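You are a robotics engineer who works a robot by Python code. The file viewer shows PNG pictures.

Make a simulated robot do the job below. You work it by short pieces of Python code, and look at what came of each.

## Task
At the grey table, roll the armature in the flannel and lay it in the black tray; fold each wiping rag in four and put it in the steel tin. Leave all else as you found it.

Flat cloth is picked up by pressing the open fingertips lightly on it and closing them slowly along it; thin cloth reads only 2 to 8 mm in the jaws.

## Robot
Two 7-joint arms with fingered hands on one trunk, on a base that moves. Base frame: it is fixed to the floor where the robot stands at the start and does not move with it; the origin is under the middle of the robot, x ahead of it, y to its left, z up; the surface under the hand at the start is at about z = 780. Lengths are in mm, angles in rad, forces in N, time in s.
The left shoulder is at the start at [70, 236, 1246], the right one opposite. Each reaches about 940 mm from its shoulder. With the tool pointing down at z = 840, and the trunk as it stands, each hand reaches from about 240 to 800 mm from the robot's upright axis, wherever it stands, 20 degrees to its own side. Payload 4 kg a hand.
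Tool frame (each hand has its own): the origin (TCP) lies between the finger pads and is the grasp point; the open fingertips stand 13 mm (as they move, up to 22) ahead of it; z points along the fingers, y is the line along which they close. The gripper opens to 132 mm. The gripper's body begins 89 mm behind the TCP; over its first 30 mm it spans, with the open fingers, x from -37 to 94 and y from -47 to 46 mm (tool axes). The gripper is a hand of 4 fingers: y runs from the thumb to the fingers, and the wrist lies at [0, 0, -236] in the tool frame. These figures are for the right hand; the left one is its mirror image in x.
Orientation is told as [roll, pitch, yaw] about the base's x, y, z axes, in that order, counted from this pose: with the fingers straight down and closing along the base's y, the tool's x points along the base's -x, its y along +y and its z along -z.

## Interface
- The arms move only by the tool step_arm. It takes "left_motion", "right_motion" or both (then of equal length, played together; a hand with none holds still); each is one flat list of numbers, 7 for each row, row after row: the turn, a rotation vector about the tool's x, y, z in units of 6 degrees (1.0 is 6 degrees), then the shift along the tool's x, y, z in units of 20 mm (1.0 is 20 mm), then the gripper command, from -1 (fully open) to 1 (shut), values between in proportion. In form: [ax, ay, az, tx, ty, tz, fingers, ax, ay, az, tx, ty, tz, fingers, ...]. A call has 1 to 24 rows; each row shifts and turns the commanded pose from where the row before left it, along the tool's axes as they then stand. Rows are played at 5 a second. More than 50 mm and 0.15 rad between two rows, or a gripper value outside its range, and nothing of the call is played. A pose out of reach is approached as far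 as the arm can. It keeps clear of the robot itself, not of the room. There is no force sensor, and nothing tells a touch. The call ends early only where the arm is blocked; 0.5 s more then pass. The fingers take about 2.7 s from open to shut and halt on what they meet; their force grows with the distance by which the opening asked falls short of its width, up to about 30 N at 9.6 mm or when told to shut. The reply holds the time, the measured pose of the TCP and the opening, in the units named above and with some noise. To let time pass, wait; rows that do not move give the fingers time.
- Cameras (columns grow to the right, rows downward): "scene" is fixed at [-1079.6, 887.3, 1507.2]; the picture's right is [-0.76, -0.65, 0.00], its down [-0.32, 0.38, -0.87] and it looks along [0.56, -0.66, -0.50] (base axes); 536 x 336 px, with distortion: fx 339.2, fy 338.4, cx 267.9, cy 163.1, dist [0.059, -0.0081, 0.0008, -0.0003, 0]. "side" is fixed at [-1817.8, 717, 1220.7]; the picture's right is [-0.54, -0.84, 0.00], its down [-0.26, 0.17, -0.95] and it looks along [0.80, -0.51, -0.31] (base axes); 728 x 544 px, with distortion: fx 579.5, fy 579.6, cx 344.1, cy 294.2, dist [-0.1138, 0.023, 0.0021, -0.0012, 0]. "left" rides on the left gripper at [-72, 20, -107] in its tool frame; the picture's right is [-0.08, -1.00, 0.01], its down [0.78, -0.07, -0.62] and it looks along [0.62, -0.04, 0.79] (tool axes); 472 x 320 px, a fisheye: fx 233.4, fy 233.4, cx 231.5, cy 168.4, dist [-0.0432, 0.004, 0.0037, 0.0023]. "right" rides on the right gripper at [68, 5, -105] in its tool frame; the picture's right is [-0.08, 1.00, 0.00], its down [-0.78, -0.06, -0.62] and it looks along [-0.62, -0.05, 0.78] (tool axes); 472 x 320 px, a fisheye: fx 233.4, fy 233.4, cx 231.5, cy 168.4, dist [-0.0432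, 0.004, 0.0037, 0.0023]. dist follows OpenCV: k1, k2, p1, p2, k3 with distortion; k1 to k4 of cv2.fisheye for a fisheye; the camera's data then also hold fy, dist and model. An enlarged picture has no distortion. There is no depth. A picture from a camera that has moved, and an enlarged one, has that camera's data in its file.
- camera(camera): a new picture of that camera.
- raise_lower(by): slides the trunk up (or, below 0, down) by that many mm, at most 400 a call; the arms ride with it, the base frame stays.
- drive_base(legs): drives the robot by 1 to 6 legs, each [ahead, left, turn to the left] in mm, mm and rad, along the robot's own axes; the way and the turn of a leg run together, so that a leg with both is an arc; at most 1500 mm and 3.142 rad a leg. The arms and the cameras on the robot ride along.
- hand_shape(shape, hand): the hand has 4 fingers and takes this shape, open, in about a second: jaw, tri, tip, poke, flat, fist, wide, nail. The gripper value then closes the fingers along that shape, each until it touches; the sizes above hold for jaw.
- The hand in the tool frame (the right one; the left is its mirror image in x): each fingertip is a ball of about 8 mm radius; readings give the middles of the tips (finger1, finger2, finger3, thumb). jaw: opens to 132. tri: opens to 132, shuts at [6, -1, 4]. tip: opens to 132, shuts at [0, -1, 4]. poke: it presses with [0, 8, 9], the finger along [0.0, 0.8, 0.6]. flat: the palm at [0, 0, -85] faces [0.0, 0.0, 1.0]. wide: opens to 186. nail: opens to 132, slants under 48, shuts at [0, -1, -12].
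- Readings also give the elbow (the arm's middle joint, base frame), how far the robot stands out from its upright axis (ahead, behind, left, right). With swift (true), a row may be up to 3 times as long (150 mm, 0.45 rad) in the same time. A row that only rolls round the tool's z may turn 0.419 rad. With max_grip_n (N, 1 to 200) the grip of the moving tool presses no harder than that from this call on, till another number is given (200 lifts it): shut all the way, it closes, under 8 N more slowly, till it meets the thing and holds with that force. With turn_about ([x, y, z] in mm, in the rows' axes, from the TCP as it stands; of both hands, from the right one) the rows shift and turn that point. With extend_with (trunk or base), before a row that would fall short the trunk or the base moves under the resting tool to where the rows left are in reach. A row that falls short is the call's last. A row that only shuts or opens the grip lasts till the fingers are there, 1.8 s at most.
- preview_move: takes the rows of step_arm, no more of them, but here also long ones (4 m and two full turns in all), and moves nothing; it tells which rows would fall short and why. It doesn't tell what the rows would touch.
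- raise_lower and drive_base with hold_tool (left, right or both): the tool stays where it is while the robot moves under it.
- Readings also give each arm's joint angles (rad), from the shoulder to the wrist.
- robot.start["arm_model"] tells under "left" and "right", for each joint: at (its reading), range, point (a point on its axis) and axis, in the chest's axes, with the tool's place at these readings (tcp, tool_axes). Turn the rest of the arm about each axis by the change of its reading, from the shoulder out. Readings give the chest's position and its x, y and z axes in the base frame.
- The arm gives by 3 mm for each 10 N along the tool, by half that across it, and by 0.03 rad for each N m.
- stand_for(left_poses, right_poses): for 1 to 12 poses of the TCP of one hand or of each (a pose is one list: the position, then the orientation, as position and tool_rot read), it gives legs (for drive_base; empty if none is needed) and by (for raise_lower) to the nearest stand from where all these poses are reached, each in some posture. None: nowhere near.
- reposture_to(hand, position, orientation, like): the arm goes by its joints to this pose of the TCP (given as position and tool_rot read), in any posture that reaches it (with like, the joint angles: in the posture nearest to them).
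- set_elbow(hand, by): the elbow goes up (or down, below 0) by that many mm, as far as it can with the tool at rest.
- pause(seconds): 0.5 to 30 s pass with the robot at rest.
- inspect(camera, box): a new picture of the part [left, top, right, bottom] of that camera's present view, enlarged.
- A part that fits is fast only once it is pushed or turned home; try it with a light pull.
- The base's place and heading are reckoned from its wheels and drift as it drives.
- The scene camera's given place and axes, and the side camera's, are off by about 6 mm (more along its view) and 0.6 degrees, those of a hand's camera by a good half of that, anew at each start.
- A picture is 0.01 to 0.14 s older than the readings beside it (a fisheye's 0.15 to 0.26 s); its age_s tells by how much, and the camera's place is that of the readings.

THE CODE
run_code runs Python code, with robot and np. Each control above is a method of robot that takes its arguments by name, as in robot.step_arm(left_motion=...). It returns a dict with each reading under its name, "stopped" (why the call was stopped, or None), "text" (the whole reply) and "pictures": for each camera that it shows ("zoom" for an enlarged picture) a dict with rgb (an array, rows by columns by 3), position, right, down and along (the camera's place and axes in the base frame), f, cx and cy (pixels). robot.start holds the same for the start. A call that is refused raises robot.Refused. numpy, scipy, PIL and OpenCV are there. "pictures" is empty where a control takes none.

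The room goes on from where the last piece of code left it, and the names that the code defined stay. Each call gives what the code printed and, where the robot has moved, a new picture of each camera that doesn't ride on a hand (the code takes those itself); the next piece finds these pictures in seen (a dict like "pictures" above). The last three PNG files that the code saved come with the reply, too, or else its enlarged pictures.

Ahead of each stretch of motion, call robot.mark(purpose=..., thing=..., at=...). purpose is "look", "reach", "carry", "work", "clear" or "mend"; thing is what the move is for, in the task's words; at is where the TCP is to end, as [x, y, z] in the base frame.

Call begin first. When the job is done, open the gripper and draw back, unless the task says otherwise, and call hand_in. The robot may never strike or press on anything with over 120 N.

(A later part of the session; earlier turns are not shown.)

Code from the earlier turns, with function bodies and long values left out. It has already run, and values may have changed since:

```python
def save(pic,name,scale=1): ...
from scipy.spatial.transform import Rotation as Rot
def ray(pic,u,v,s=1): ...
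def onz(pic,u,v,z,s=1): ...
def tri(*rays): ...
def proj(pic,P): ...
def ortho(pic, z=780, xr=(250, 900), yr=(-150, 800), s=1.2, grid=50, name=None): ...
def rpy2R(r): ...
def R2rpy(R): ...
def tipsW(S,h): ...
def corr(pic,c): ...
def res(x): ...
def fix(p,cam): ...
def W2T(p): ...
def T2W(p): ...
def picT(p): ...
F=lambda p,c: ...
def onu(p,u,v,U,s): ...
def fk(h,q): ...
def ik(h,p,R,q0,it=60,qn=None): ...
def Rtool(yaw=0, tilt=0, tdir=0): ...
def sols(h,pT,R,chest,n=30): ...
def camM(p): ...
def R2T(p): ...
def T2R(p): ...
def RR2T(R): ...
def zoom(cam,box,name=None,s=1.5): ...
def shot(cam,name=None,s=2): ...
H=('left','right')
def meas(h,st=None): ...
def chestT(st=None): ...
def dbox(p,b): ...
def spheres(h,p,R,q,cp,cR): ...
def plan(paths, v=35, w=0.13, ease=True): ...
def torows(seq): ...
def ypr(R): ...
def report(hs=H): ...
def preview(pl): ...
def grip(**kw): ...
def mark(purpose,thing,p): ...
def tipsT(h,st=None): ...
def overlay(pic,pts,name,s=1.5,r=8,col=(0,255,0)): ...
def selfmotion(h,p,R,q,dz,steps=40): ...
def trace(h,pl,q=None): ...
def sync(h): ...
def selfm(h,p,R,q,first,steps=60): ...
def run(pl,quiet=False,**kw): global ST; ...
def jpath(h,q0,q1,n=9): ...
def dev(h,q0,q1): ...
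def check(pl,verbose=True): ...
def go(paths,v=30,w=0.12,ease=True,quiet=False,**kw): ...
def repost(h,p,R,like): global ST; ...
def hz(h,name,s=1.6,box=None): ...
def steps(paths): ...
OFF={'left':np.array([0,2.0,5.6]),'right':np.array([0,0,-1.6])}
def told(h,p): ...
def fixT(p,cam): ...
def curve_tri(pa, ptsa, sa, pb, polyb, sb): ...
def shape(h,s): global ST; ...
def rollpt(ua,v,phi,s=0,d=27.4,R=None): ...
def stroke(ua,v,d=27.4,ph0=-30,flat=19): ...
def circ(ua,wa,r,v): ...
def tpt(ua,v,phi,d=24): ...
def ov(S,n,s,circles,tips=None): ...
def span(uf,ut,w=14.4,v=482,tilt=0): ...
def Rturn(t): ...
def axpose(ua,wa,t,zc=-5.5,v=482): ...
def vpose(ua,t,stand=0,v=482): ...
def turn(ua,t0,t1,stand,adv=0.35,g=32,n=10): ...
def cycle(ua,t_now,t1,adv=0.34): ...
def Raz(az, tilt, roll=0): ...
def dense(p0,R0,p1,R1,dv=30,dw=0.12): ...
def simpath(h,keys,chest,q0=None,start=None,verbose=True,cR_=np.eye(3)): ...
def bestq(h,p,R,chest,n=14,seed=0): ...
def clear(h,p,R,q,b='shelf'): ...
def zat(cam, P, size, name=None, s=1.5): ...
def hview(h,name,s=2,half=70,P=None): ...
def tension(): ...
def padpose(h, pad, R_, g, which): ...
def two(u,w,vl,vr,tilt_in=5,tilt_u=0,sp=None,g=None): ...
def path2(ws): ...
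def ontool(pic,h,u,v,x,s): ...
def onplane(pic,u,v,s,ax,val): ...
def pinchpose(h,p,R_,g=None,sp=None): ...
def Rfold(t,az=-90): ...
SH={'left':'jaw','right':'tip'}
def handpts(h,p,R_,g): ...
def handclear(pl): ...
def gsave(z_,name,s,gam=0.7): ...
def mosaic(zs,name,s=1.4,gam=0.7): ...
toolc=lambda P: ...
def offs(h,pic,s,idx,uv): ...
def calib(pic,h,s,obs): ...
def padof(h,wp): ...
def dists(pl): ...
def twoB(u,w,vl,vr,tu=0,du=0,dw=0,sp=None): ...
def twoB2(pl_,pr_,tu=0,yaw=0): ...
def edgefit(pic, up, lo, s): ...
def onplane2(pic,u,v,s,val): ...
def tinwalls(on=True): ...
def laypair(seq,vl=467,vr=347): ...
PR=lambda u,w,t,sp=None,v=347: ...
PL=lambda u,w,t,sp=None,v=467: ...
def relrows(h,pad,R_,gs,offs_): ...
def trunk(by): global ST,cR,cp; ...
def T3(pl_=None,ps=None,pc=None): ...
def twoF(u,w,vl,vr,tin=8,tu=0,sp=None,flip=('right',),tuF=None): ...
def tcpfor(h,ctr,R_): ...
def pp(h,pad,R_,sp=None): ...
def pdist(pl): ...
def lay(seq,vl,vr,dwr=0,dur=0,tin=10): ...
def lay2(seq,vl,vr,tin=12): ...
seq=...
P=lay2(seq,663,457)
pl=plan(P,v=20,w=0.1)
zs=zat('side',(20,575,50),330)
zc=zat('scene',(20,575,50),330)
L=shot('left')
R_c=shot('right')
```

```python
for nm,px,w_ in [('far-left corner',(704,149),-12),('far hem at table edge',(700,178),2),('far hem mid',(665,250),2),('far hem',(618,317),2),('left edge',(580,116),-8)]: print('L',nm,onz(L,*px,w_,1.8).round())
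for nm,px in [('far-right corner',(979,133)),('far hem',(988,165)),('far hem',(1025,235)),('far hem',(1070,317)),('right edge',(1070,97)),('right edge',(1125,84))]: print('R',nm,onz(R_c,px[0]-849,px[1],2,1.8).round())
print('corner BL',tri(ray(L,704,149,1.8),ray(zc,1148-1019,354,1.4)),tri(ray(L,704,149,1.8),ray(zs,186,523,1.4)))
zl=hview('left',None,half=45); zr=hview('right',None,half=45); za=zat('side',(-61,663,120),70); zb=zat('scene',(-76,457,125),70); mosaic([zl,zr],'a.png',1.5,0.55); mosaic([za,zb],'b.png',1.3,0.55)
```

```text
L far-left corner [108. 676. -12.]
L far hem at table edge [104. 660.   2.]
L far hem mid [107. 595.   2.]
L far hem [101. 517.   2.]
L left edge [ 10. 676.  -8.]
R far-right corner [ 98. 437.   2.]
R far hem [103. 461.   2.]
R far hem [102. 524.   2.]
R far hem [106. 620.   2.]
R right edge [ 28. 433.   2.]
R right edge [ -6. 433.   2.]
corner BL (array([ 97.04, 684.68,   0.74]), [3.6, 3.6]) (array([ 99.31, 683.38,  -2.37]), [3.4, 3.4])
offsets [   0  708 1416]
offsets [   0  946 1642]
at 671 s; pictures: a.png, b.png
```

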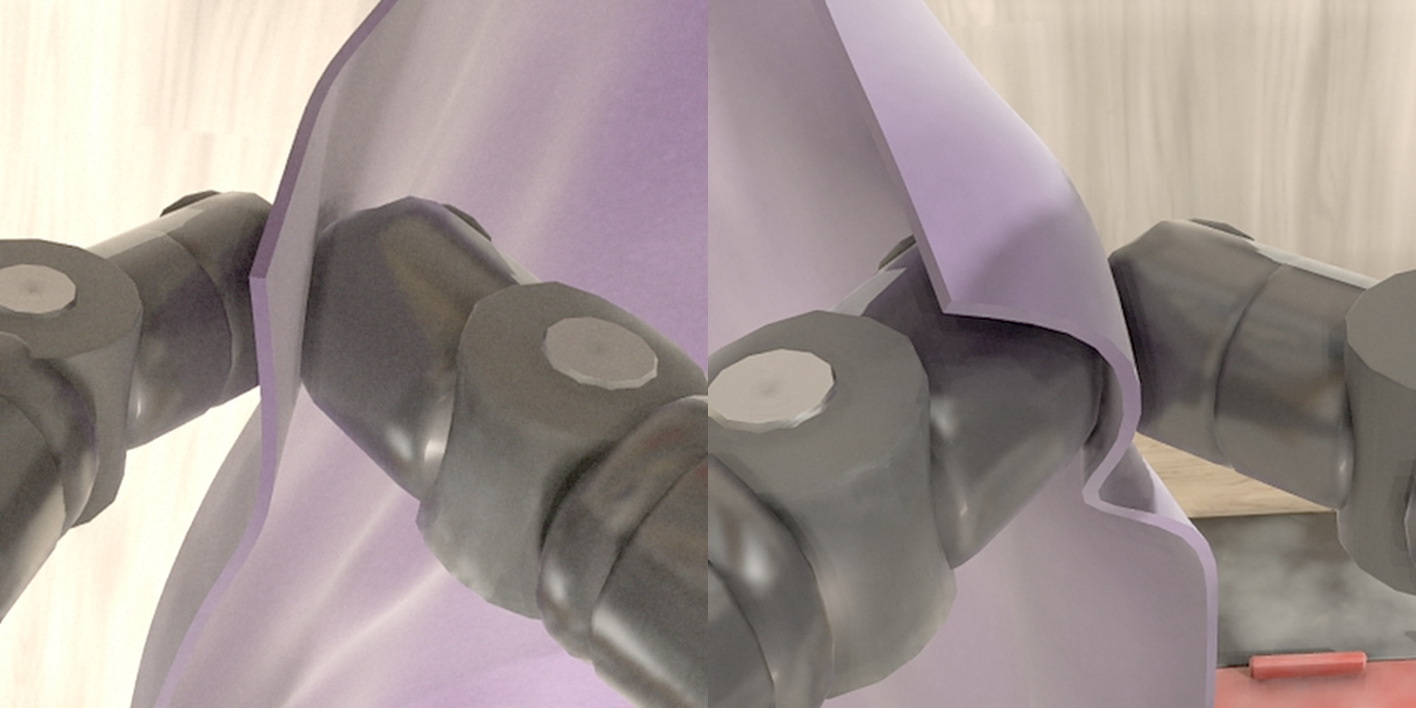

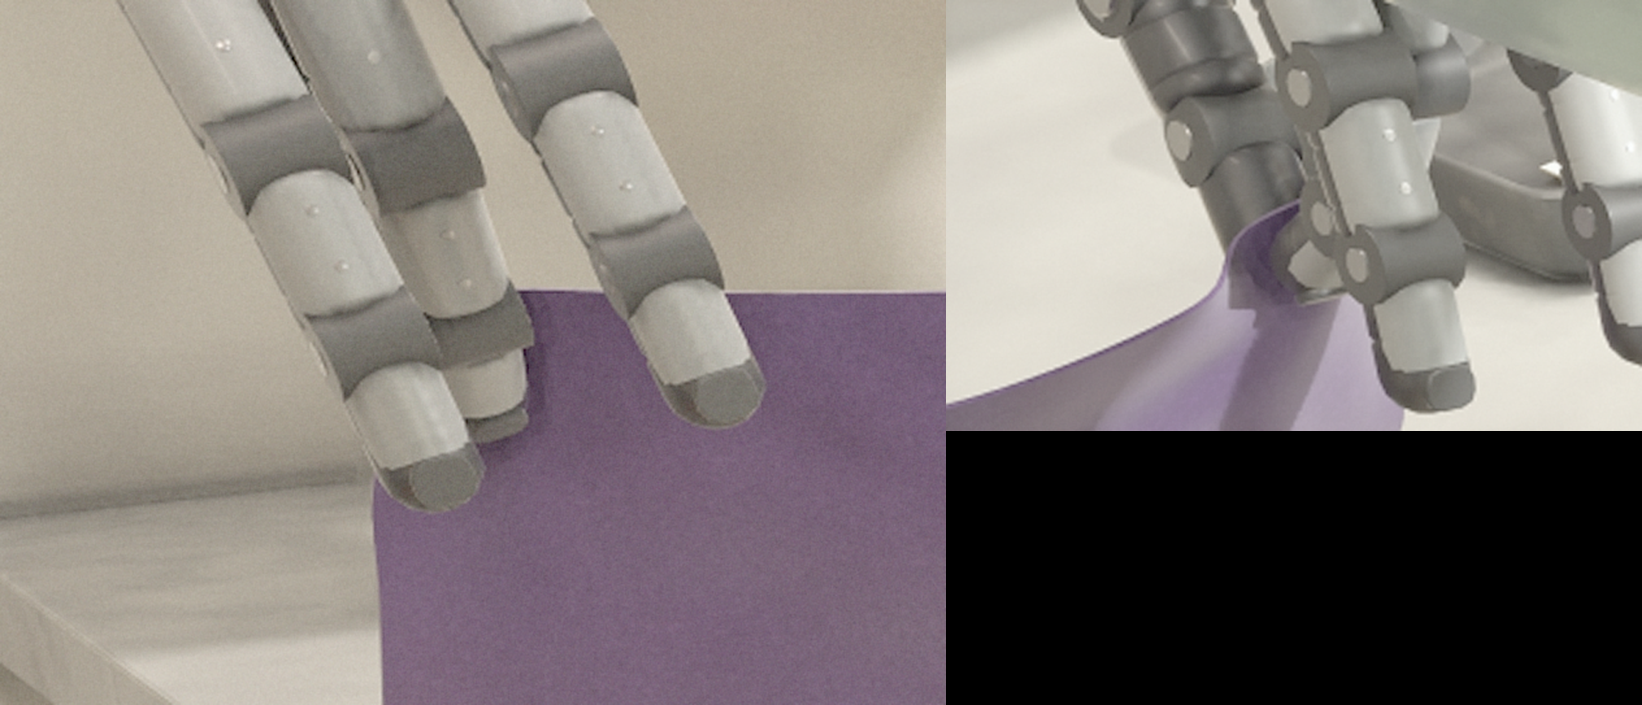

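```python
mark('work','purple rag: first fold',(78,570,15))
P={'left':[two(-73,118,680,474,12,0)['left']],'right':[two(-84,121,680,474,12,0)['right']]}
go(P,v=9,w=0.1)
zc=zat('scene',(40,670,20),160); L=shot('left'); R_c=shot('right'); mosaic([L,R_c],'b.png',1.8,0.6); zl=zat('left',(50,670,0),150); mosaic([zl,zc],'a.png',1.6,0.6)
```

```text
left rows 4 ikerr 0.001 {} q [ 1.91  1.09 -2.1   2.34 -1.1   0.03 -0.37] min margin 0.17 (J4)
right rows 4 ikerr 0.000 {} q [ 2.01  0.2  -2.16  2.19 -0.74  0.01  0.33] min margin 0.31 (J4)
left at [-73.6 682.4 124.6] err [-2.6 -1.4 -2. ] rot err 0.002 grip 0.0 q [1.906, 1.089, -2.098, 2.363, -1.108, 0.017, -0.347]
right at [-84.3 471.7 120.7] err [-1.1 -2.1 -1.9] rot err 0.002 grip 2.1 q [2.004, 0.208, -2.157, 2.218, -0.74, -0.007, 0.337]
t 672.5
offsets [   0  849 1698]
offsets [   0  755 1612]
at 673 s; pictures: scene, side, b.png, a.png
```

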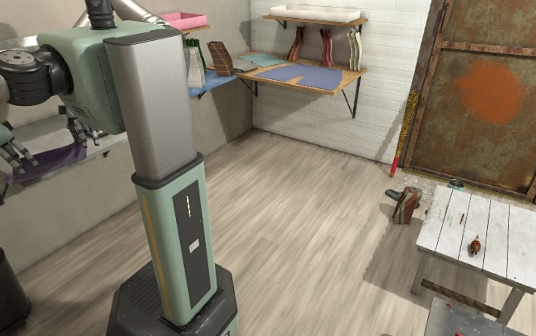

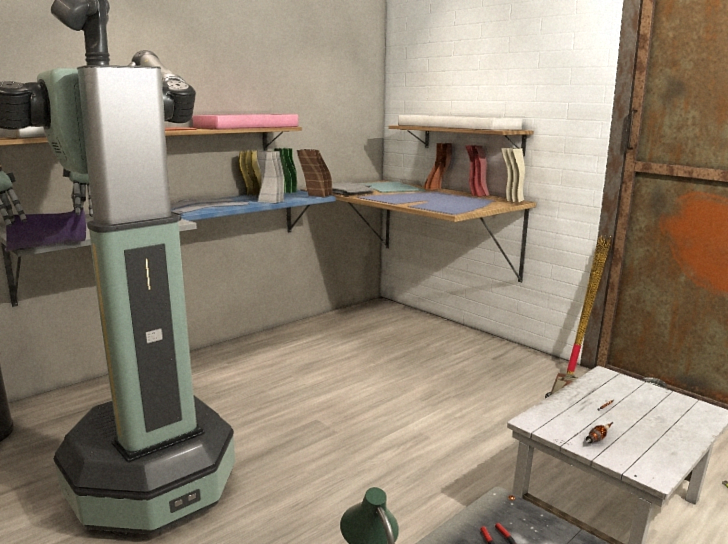

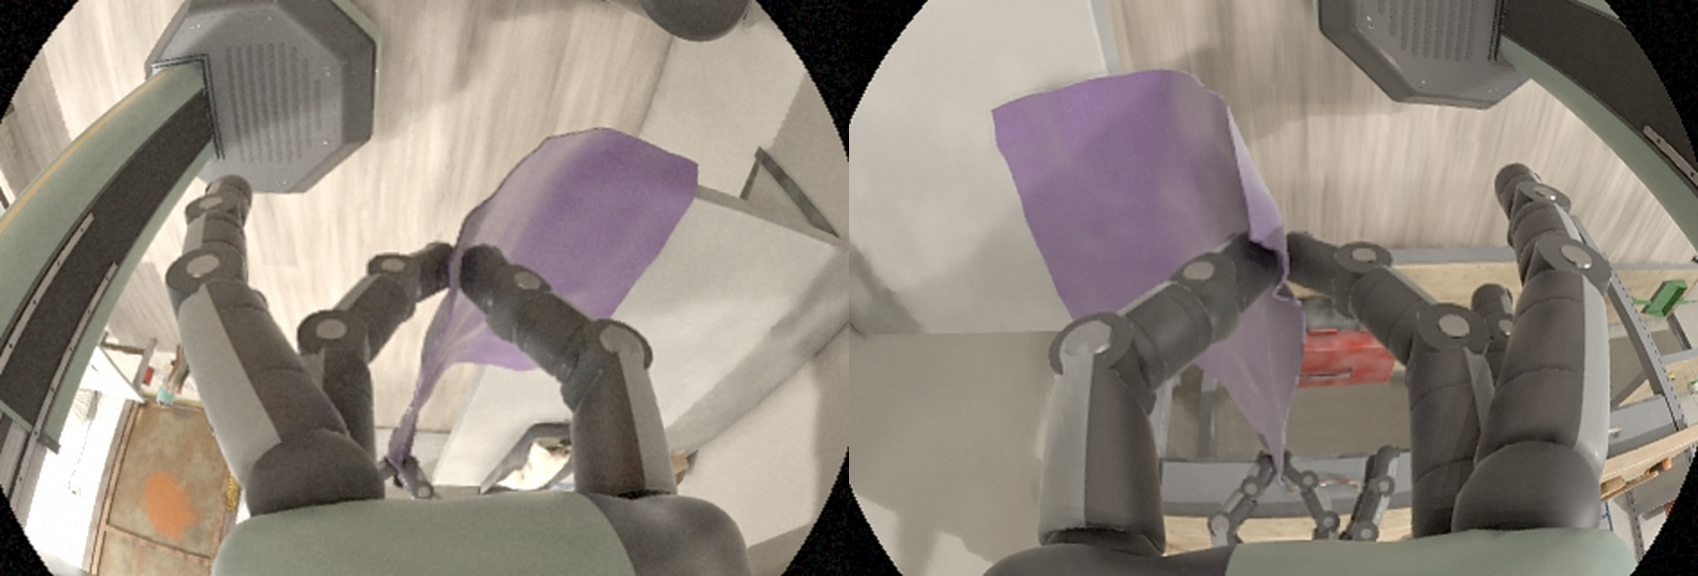

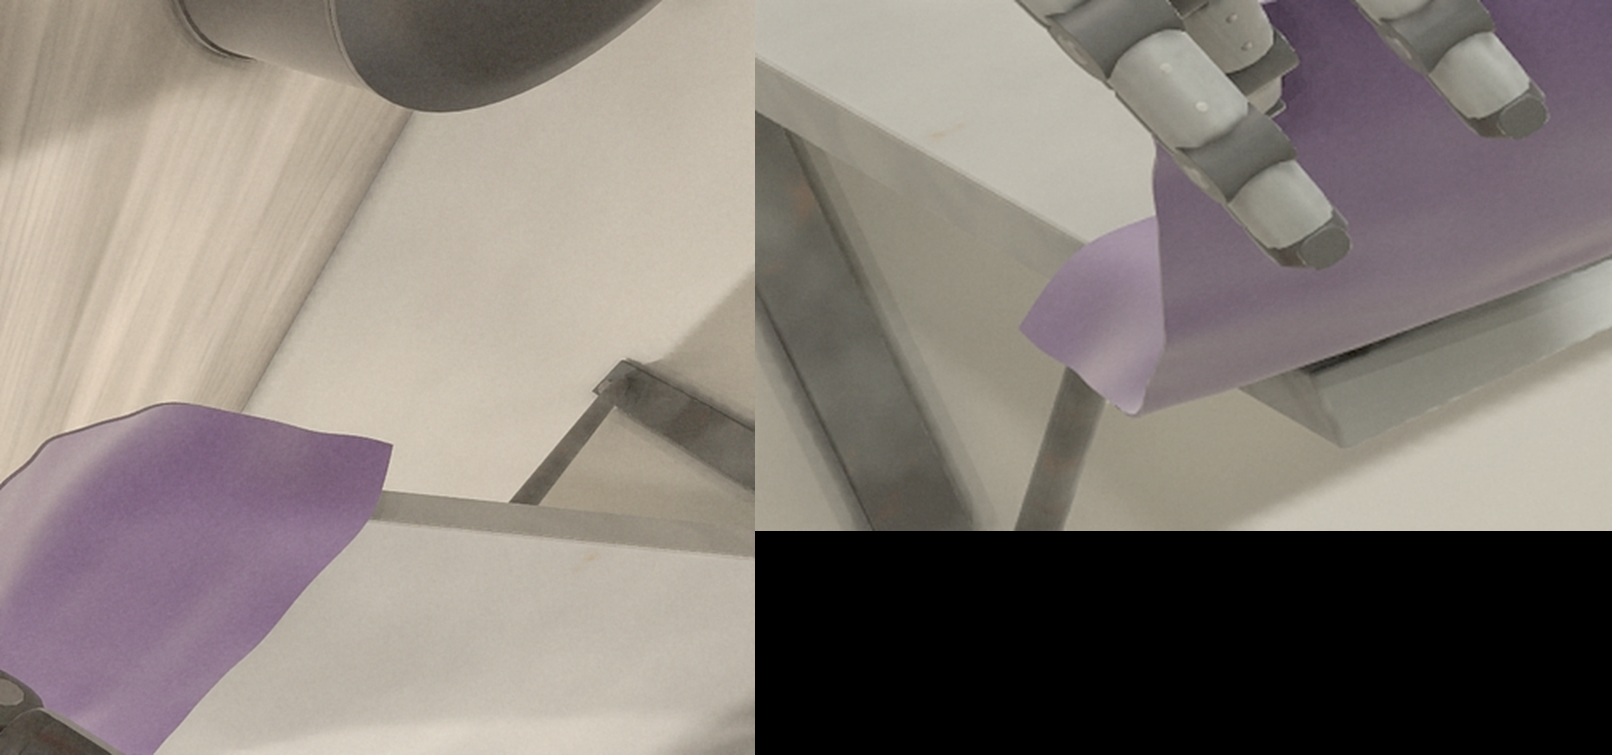

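```python
for nm,px,w_ in [('far hem at table edge',(695,196),2),('far hem mid',(660,258),2),('far hem',(618,317),2)]: print('L',nm,onz(L,*px,w_,1.8).round())
for nm,px in [('far-right corner',(993,110)),('far hem',(997,145)),('far hem',(1030,225)),('far hem',(1072,315)),('right edge',(1080,80)),('right edge',(1150,70))]: print('R',nm,onz(R_c,px[0]-849,px[1],2,1.8).round())
print('corner BL',tri(ray(zl,392,444,1.6),ray(zc,1020-755,328,1.6)),'edge crossing',onz(zc,1088-755,244,1,1.6).round(1),onz(zl,370,519,1,1.6).round(1))
print('left edge low',tri(ray(zl,172,403,1.6),ray(zc,1137-755,413,1.6)))
print('table corner',onz(zc,1305-755,372,0,1.6).round(1))
```

```text
L far hem at table edge [ 97. 662.   2.]
L far hem mid [ 96. 603.   2.]
L far hem [ 90. 533.   2.]
R far-right corner [ 72. 443.   2.]
R far hem [ 80. 466.   2.]
R far hem [ 84. 533.   2.]
R far hem [ 94. 634.   2.]
R right edge [ 10. 441.   2.]
R right edge [-29. 445.   2.]
corner BL (array([ 94.04, 686.99,  -6.98]), [3.8, 3.8]) edge crossing [103.6 667.3   1. ] [ 99.1 660.8   1. ]
left edge low (array([ 13.42, 695.92,   1.78]), [3.2, 3.2])
table corner [ -0.4 667.6   0. ]
at 673 s; pictures: none, as the robot has not moved
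```

```python
def twoY(pl_,pr_,tu=0,yaw=0,tin=10,sp=None):
    Z_=Rot.from_euler('z',yaw,degrees=True).as_matrix(); t_=two(0,0,0,0,tin,tu)
    return {'left':pinchpose('left',pl_,Z_@t_['left'][1],None,sp),'right':pinchpose('right',pr_,Z_@t_['right'][1],None,sp)}
ws=[twoY((-47,682,114),(-58,476,120),0,-2,12),twoY((3,682,98),(-14,476,106),-4,-4,10),twoY((40,680,72),(24,474,78),-8,-5,8),twoY((62,679,42),(48,473,44),-12,-5,7,14),twoY((75,678,22),(62,472,21),-15,-5,6,10)]
P=path2(ws); pl=plan(P,v=18,w=0.1); handclear(pl); print(pdist(pl).max())
go(P,v=18,w=0.1)
zs=zat('side',(20,575,20),260); zc=zat('scene',(20,575,20),260); L=shot('left'); R_c=shot('right'); mosaic([L,R_c],'b.png',1.8,0.6); mosaic([zs,zc],'a.png',1.4,0.6)
```

```text
hand-hand (139, 14, (19, 19)) {('left', 'table'): (np.float64(12.9), 14, 15), ('right', 'table'): (np.float64(8.0), 14, 15)}
207.0
left rows 14 ikerr 0.001 {} q [ 1.66  0.49 -2.19  1.37 -1.12  0.45 -0.79] min margin 0.17 (J4)
right rows 14 ikerr 0.000 {} q [ 1.72 -0.02 -2.36  1.31 -0.73  0.6  -0.04] min margin 0.21 (J3)
left at [ 74.8 679.9  28.4] err [-3.3 -1.4 -2.1] rot err 0.003 grip 0.0 q [1.665, 0.51, -2.185, 1.419, -1.122, 0.421, -0.757]
right at [ 62.8 469.8  21.1] err [-1.  -2.3 -1.4] rot err 0.004 grip 2.1 q [1.679, 0.031, -2.257, 1.323, -0.846, 0.527, -0.112]
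t 676.0
offsets [   0  849 1698]
offsets [   0 1019 1769]
at 680 s; pictures: scene, side, b.png, a.png
```

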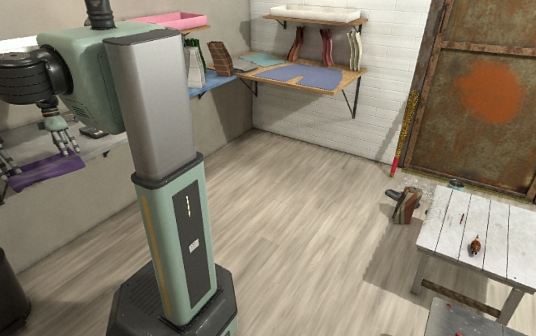

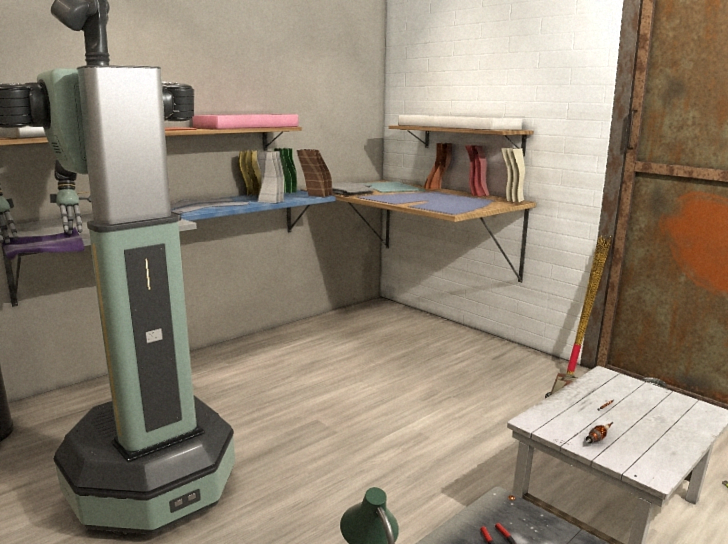

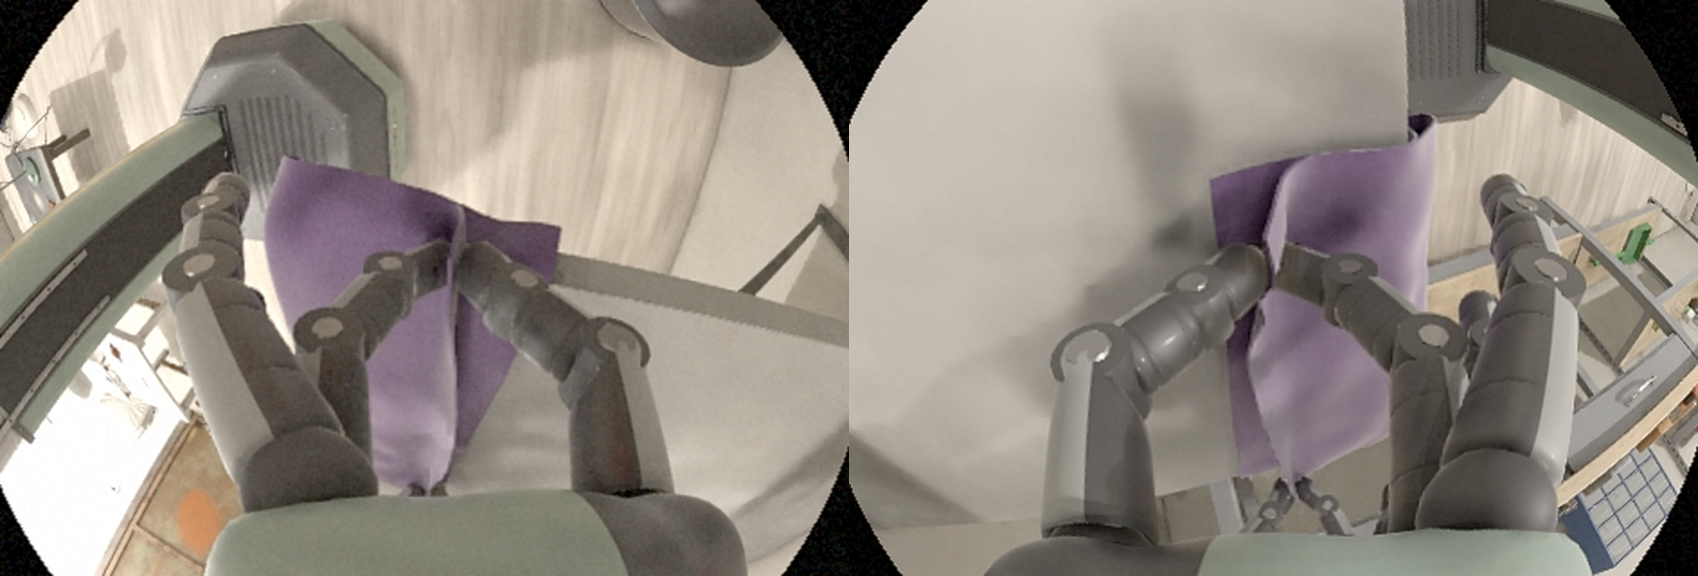

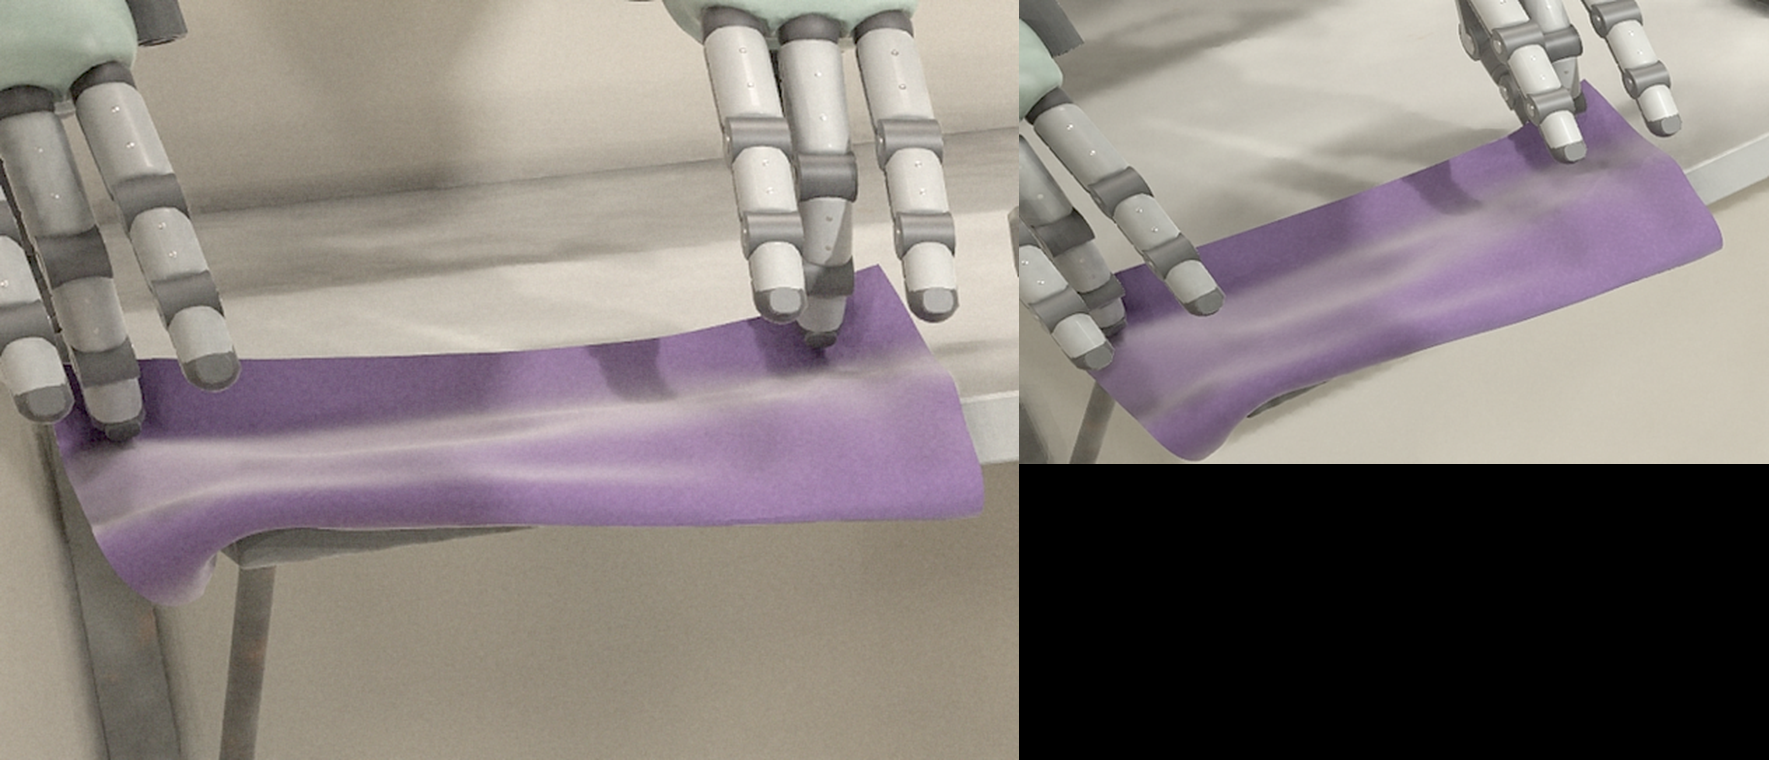

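```python
for nm,px,w_ in [('far-left corner',(560,227),-6),('far hem at table edge',(553,285),2),('far hem mid',(510,365),2),('far hem',(455,452),2)]: print('L',nm,onz(L,*px,w_,1.8).round())
for nm,px in [('far-right corner',(1210,180)),('far hem',(1217,245)),('far hem',(1228,370)),('far hem',(1240,473)),('right edge',(1280,162)),('right edge',(1400,145))]: print('R',nm,onz(R_c,px[0]-849,px[1],2,1.8).round())
print('crease right',tri(ray(R_c,1425-849,115,1.8),ray(zs,982,505,1.4)),'crease left',tri(ray(L,285,156,1.8),ray(zs,165,605,1.4)))
print('top right corner',onplane(zs,878,265,1.4,0,66))
print((tipsT('right')-OFF['right']).round(1)); print((tipsT('left')-OFF['left']).round(1))
```

```text
L far-left corner [105. 685.  -6.]
L far hem at table edge [106. 666.   2.]
L far hem mid [ 96. 618.   2.]
L far hem [ 77. 528.   2.]
R far-right corner [ 69. 444.   2.]
R far hem [ 72. 469.   2.]
R far hem [ 84. 536.   2.]
R far hem [102. 650.   2.]
R right edge [ 47. 445.   2.]
R right edge [  3. 448.   2.]
crease right (array([-29.56, 452.93, -30.43]), [0.8, 0.8]) crease left (array([-14.7 , 691.89, -27.89]), [1.0, 1.0])
top right corner [ 66.  449.2  35.2]
[[-15.2 453.5  36.1]
 [ 54.8 471.6  20.9]
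 [-10.8 498.8  41.3]
 [ 69.4 470.1  19. ]]
[[  1.  708.7  37.8]
 [ 66.3 677.3  17.9]
 [ -2.  661.9  40.4]
 [ 80.6 676.3  16.8]]
at 680 s; pictures: none, as the robot has not moved
```

```python
wsE=twoY((86,679,17),(64,472,15),-15,-7,6,8)
go(path2([wsE]),v=8,w=0.1)
mark('clear','purple rag: let go after the first fold',(90,600,70))
rows={h:[(wsE[h][0]+[du,-0.1*du,dw],wsE[h][1],g) for du,dw,g in zip([0,5,11,16,18],[0,1,4,7,12],[6,18,30,42,54])] for h in H}
pl=steps(rows); handclear(pl); run(pl)
P={'left':[(wsE['left'][0]+[16,10,45],wsE['left'][1],60)],'right':[(wsE['right'][0]+[16,-6,48],wsE['right'][1],60)]}
go(P,v=18,w=0.1)
zs=zat('side',(20,575,20),260); zc=zat('scene',(20,575,20),260); L=shot('left'); R_c=shot('right'); mosaic([L,R_c],'b.png',1.8,0.6); mosaic([zs,zc],'a.png',1.4,0.6)
```

```text
left rows 3 ikerr 0.001 {} q [ 1.65  0.45 -2.21  1.31 -1.12  0.48 -0.84] min margin 0.34 (J5)
right rows 3 ikerr 0.001 {} q [ 1.66  0.02 -2.26  1.27 -0.85  0.54 -0.1 ] min margin 0.30 (J3)
left at [ 86.3 680.2  23.4] err [-2.7 -2.1 -2.1] rot err 0.002 grip 0.0 q [1.655, 0.468, -2.203, 1.346, -1.121, 0.452, -0.82]
right at [ 64.6 470.   15.7] err [-1.2 -2.1 -0.8] rot err 0.003 grip 2.1 q [1.663, 0.033, -2.253, 1.309, -0.846, 0.52, -0.093]
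t 685.5
hand-hand (141, 0, (19, 19)) {('left', 'table'): (np.float64(7.4), 2, 15), ('right', 'table'): (np.float64(0.6), 2, 15)}
left at [104.3 678.4  35.2] err [-2.8 -2.1 -2.3] rot err 0.002 grip 39.9 q [1.667, 0.426, -2.211, 1.267, -1.143, 0.503, -0.855]
right at [ 82.3 468.2  26.7] err [-1.4 -2.  -1.8] rot err 0.003 grip 36.6 q [1.677, 0.016, -2.264, 1.246, -0.86, 0.576, -0.126]
t 688.0
left rows 4 ikerr 0.001 {} q [ 1.73  0.46 -2.22  1.29 -1.19  0.54 -0.89] min margin 0.28 (J5)
right rows 4 ikerr 0.001 {} q [ 1.74  0.04 -2.24  1.29 -0.89  0.61 -0.12] min margin 0.30 (J3)
left at [102.8 690.2  68.8] err [-2.3 -2.1 -1.7] rot err 0.002 grip 59.1 q [1.735, 0.471, -2.201, 1.325, -1.192, 0.518, -0.866]
right at [ 80.8 463.6  62.8] err [-1.  -2.5 -1.7] rot err 0.004 grip 59.1 q [1.747, 0.056, -2.227, 1.323, -0.899, 0.588, -0.11]
t 689.4
offsets [   0  849 1698]
offsets [   0 1019 1769]
at 689 s; pictures: scene, side, b.png, a.png
```

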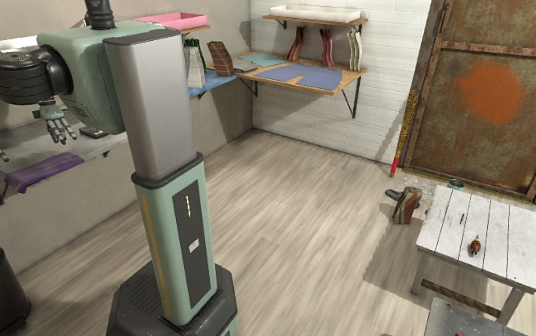

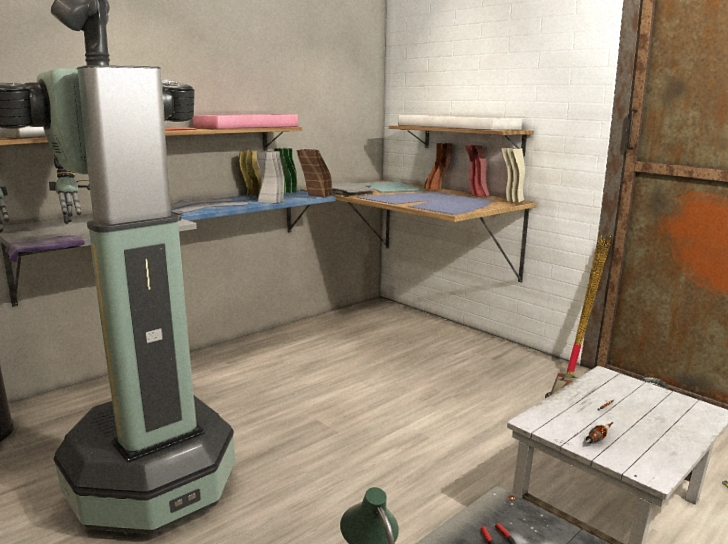

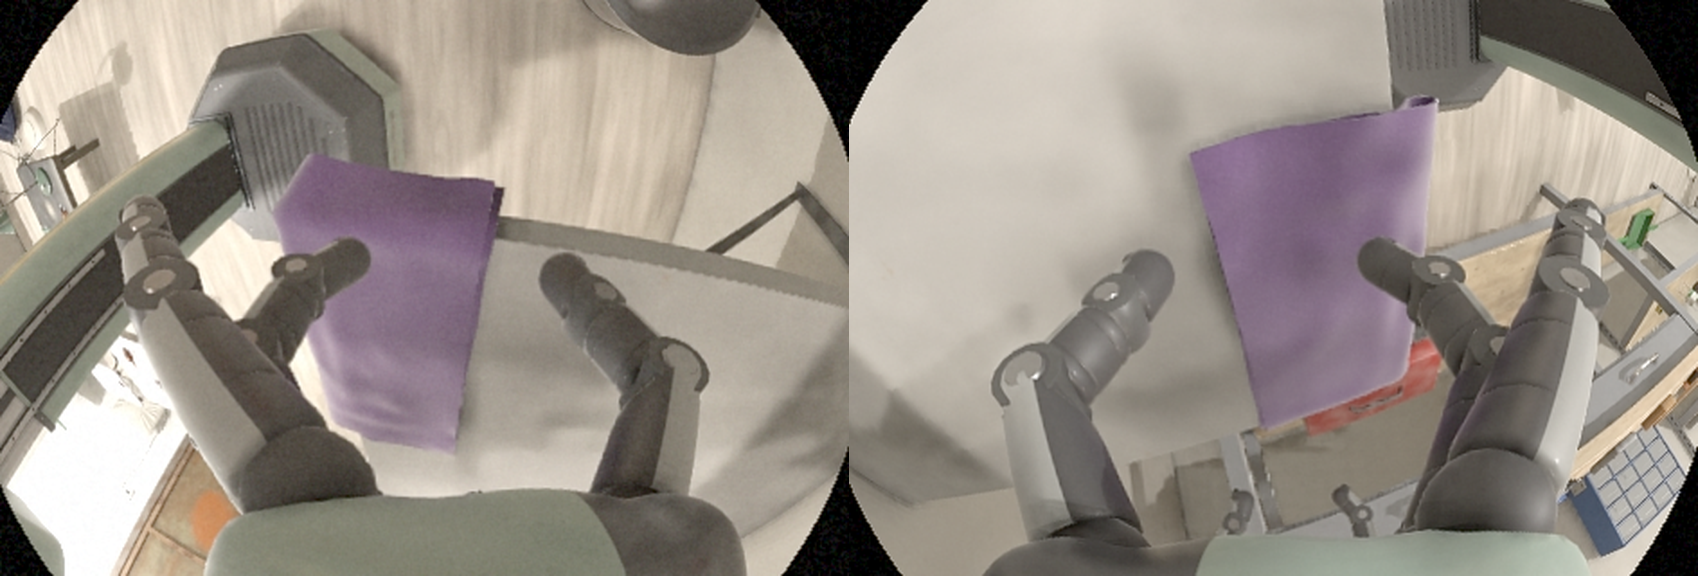

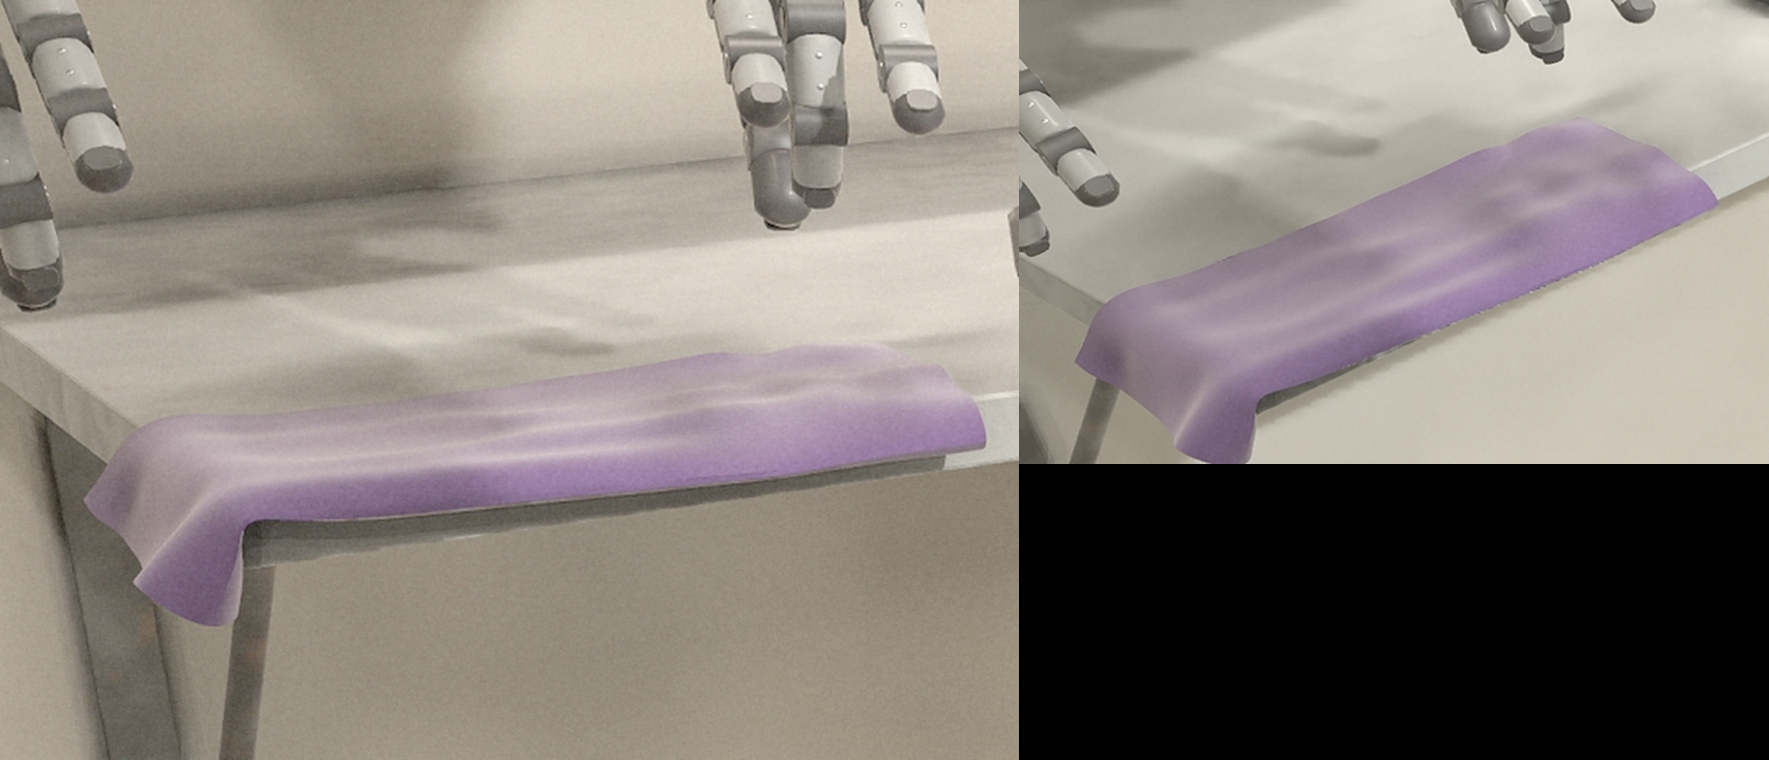

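```python
print('top far-left',tri(ray(L,494,181,1.8),ray(zs,84,500,1.4),ray(zc,1075-1019,361,1.4)))
print('edge kink',tri(ray(L,375,168,1.8),ray(zs,143,568,1.4)),'crease corner',tri(ray(L,312,154,1.8),ray(zs,205,627,1.4)),tri(ray(L,312,154,1.8),ray(zs,135,582,1.4)))
o=curve_tri(L,[(470,179),(440,177),(410,174),(380,168),(345,160)],1.8,zs,[(84,500),(110,527),(130,548),(143,568),(135,582),(165,612),(205,627)],1.4)
for nm,px in [('far-right corner',(1190,154)),('far hem',(1215,245)),('far hem',(1245,365)),('right edge',(1255,132)),('right edge',(1320,122)),('right edge',(1395,110))]: print('R',nm,onz(R_c,px[0]-849,px[1],4,1.8).round())
print('crease right',tri(ray(R_c,1437-849,98,1.8),ray(zs,986,440,1.4)))
print('table left edge',[onz(L,x,y,0,1.8).round().tolist() for x,y in [(500,238),(620,256),(760,287)]])
zl=zat('left',(45,680,-10),130); gsave(zl,'a.png',1.8,0.6)
```

```text
top far-left (array([103.18, 687.78, -16.24]), [2.1, 0.9, 1.3])
edge kink (array([ 40.36, 684.69, -26.56]), [1.5, 1.5]) crease corner (array([ -5.47, 682.48, -39.42]), [2.9, 2.9]) (array([  5.88, 693.51, -23.17]), [1.1, 1.1])
(470, 179) [ 84.8 665.4 -58.5] [0.0, 0.0]
(440, 177) [ 67.8 667.1 -55. ] [0.4, 0.4]
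(410, 174) [ 51.1 669.7 -51.1] [0.6, 0.6]
(380, 168) [ 34.4 673.9 -46.9] [0.0, 0.0]
(345, 160) [ 30.7 693.7 -12. ] [0.0, 0.0]
R far-right corner [ 89. 444.   4.]
R far hem [ 91. 490.   4.]
R far hem [ 97. 580.   4.]
R right edge [ 62. 443.   4.]
R right edge [ 35. 446.   4.]
R right edge [ -1. 447.   4.]
crease right (array([-33.33, 450.04,  -8.09]), [0.6, 0.6])
table left edge [[109.0, 665.0, 0.0], [166.0, 664.0, -0.0], [249.0, 662.0, 0.0]]
at 689 s; pictures: a.png
```

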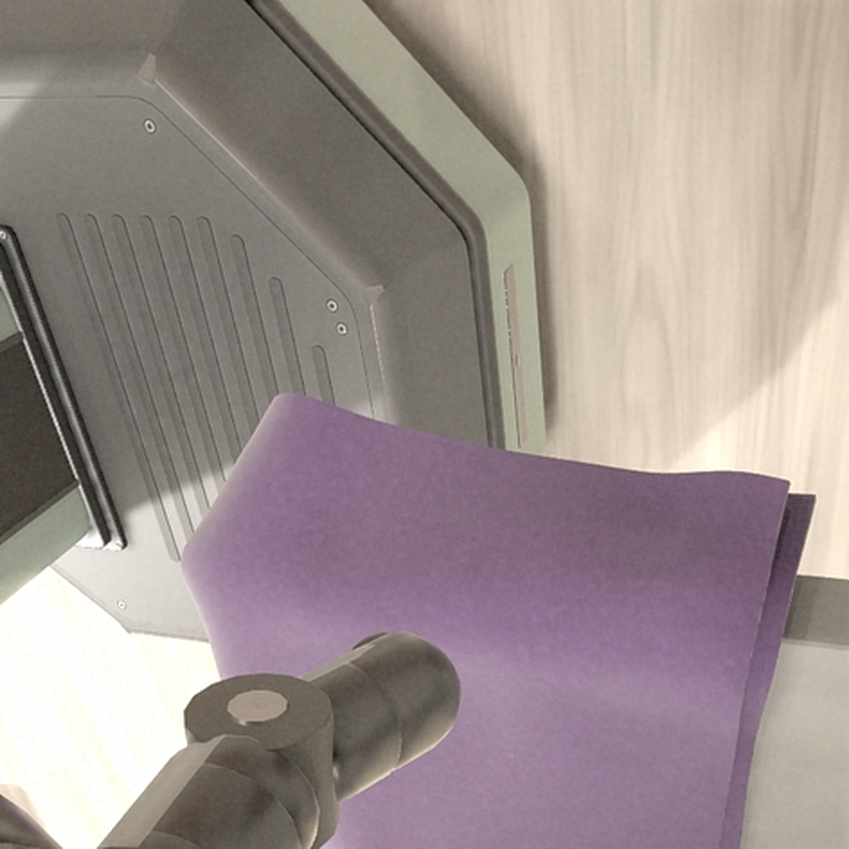

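```python
mark('reach','left end of the half-folded purple rag',(44,682,8))
P={'left':[((80,718,72),Raz(-86,38,-55),70),((46,738,48),Raz(-88,63,0),90)],
   'right':[((115,360,115),Raz(55,26,88),60),((165,225,150),Raz(12,42,90),60)]}
pl=plan(P,v=30,w=0.14); handclear(pl); print(check(pl))
```

```text
hand-hand (157, 0, (19, 19)) {}
left rows 16 ikerr 0.001 {} q [ 1.42  1.11 -2.25  1.43 -0.08  1.   -2.36] min margin 0.27 (J5)
right rows 16 ikerr 0.001 {} q [ 1.81  1.   -2.14  2.07 -0.62 -0.55  0.63] min margin 0.33 (J3)
True
at 689 s; pictures: none, as the robot has not moved
```

```python
go(P,v=30,w=0.14)
shape('left','jaw'); SH['left']='jaw'
RF=Raz(-91,72,0)
def fb(v_,w_,g,sp=None,u=44.,R_=None): 
    R_=RF if R_ is None else R_
    return (padpose('left',(u,v_,w_),R_,g,1),R_,g,sp)
P={'left':[fb(722,-52,96,24),fb(690,-56,76,18),fb(672,-48,62,12)]}
pl=plan(P,v=20,w=0.12); handclear(pl); go(P,v=20,w=0.12)
print((tipsT('left')-OFF['left']).round(1))
zl=zat('left',(45,680,-20),110); zs=zat('side',(45,685,-20),120); zc=zat('scene',(45,685,-20),120); mosaic([zl,zs],'a.png',1.5,0.6); gsave(zc,'b.png',1.6,0.6)
```

```text
left rows 16 ikerr 0.001 {} q [ 1.42  1.11 -2.25  1.43 -0.08  1.   -2.36] min margin 0.27 (J5)
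right rows 16 ikerr 0.001 {} q [ 1.81  1.   -2.14  2.07 -0.62 -0.55  0.63] min margin 0.33 (J3)
left at [ 42.8 735.3  46.6] err [-3.2 -2.7 -1.4] rot err 0.006 grip 86.7 q [1.407, 1.124, -2.22, 1.45, -0.11, 0.979, -2.389]
right at [163.9 222.3 148.2] err [-1.1 -2.7 -1.8] rot err 0.003 grip 59.4 q [1.777, 1.026, -2.098, 2.079, -0.627, -0.567, 0.604]
t 693.0
left jaw None [[-23.4, 75.1, 4.4], [0.6, 73.9, 4.8], [23.6, 75.1, 4.9], [0.3, -73.2, 4.0]]
hand-hand (337, 8, (15, 10)) {('left', 'table'): (np.float64(16.1), 8, 5)}
left rows 8 ikerr 0.001 {} q [ 1.08  0.91 -2.02  1.22  0.09  1.09 -2.31] min margin 0.35 (J3)
left at [ 43.2 664.5  -5.4] err [-2.6 -1.9 -1.4] rot err 0.003 grip 66.3 q [1.084, 0.929, -2.026, 1.257, 0.091, 1.065, -2.323]
t 695.9
[[ 66.3 669.5 -50.6]
 [ 42.5 670.5 -49.9]
 [ 20.2 671.1 -50.3]
 [ 43.2 645.9  29.8]]
offsets [   0  708 1800]
at 696 s; pictures: scene, side, a.png, b.png
```

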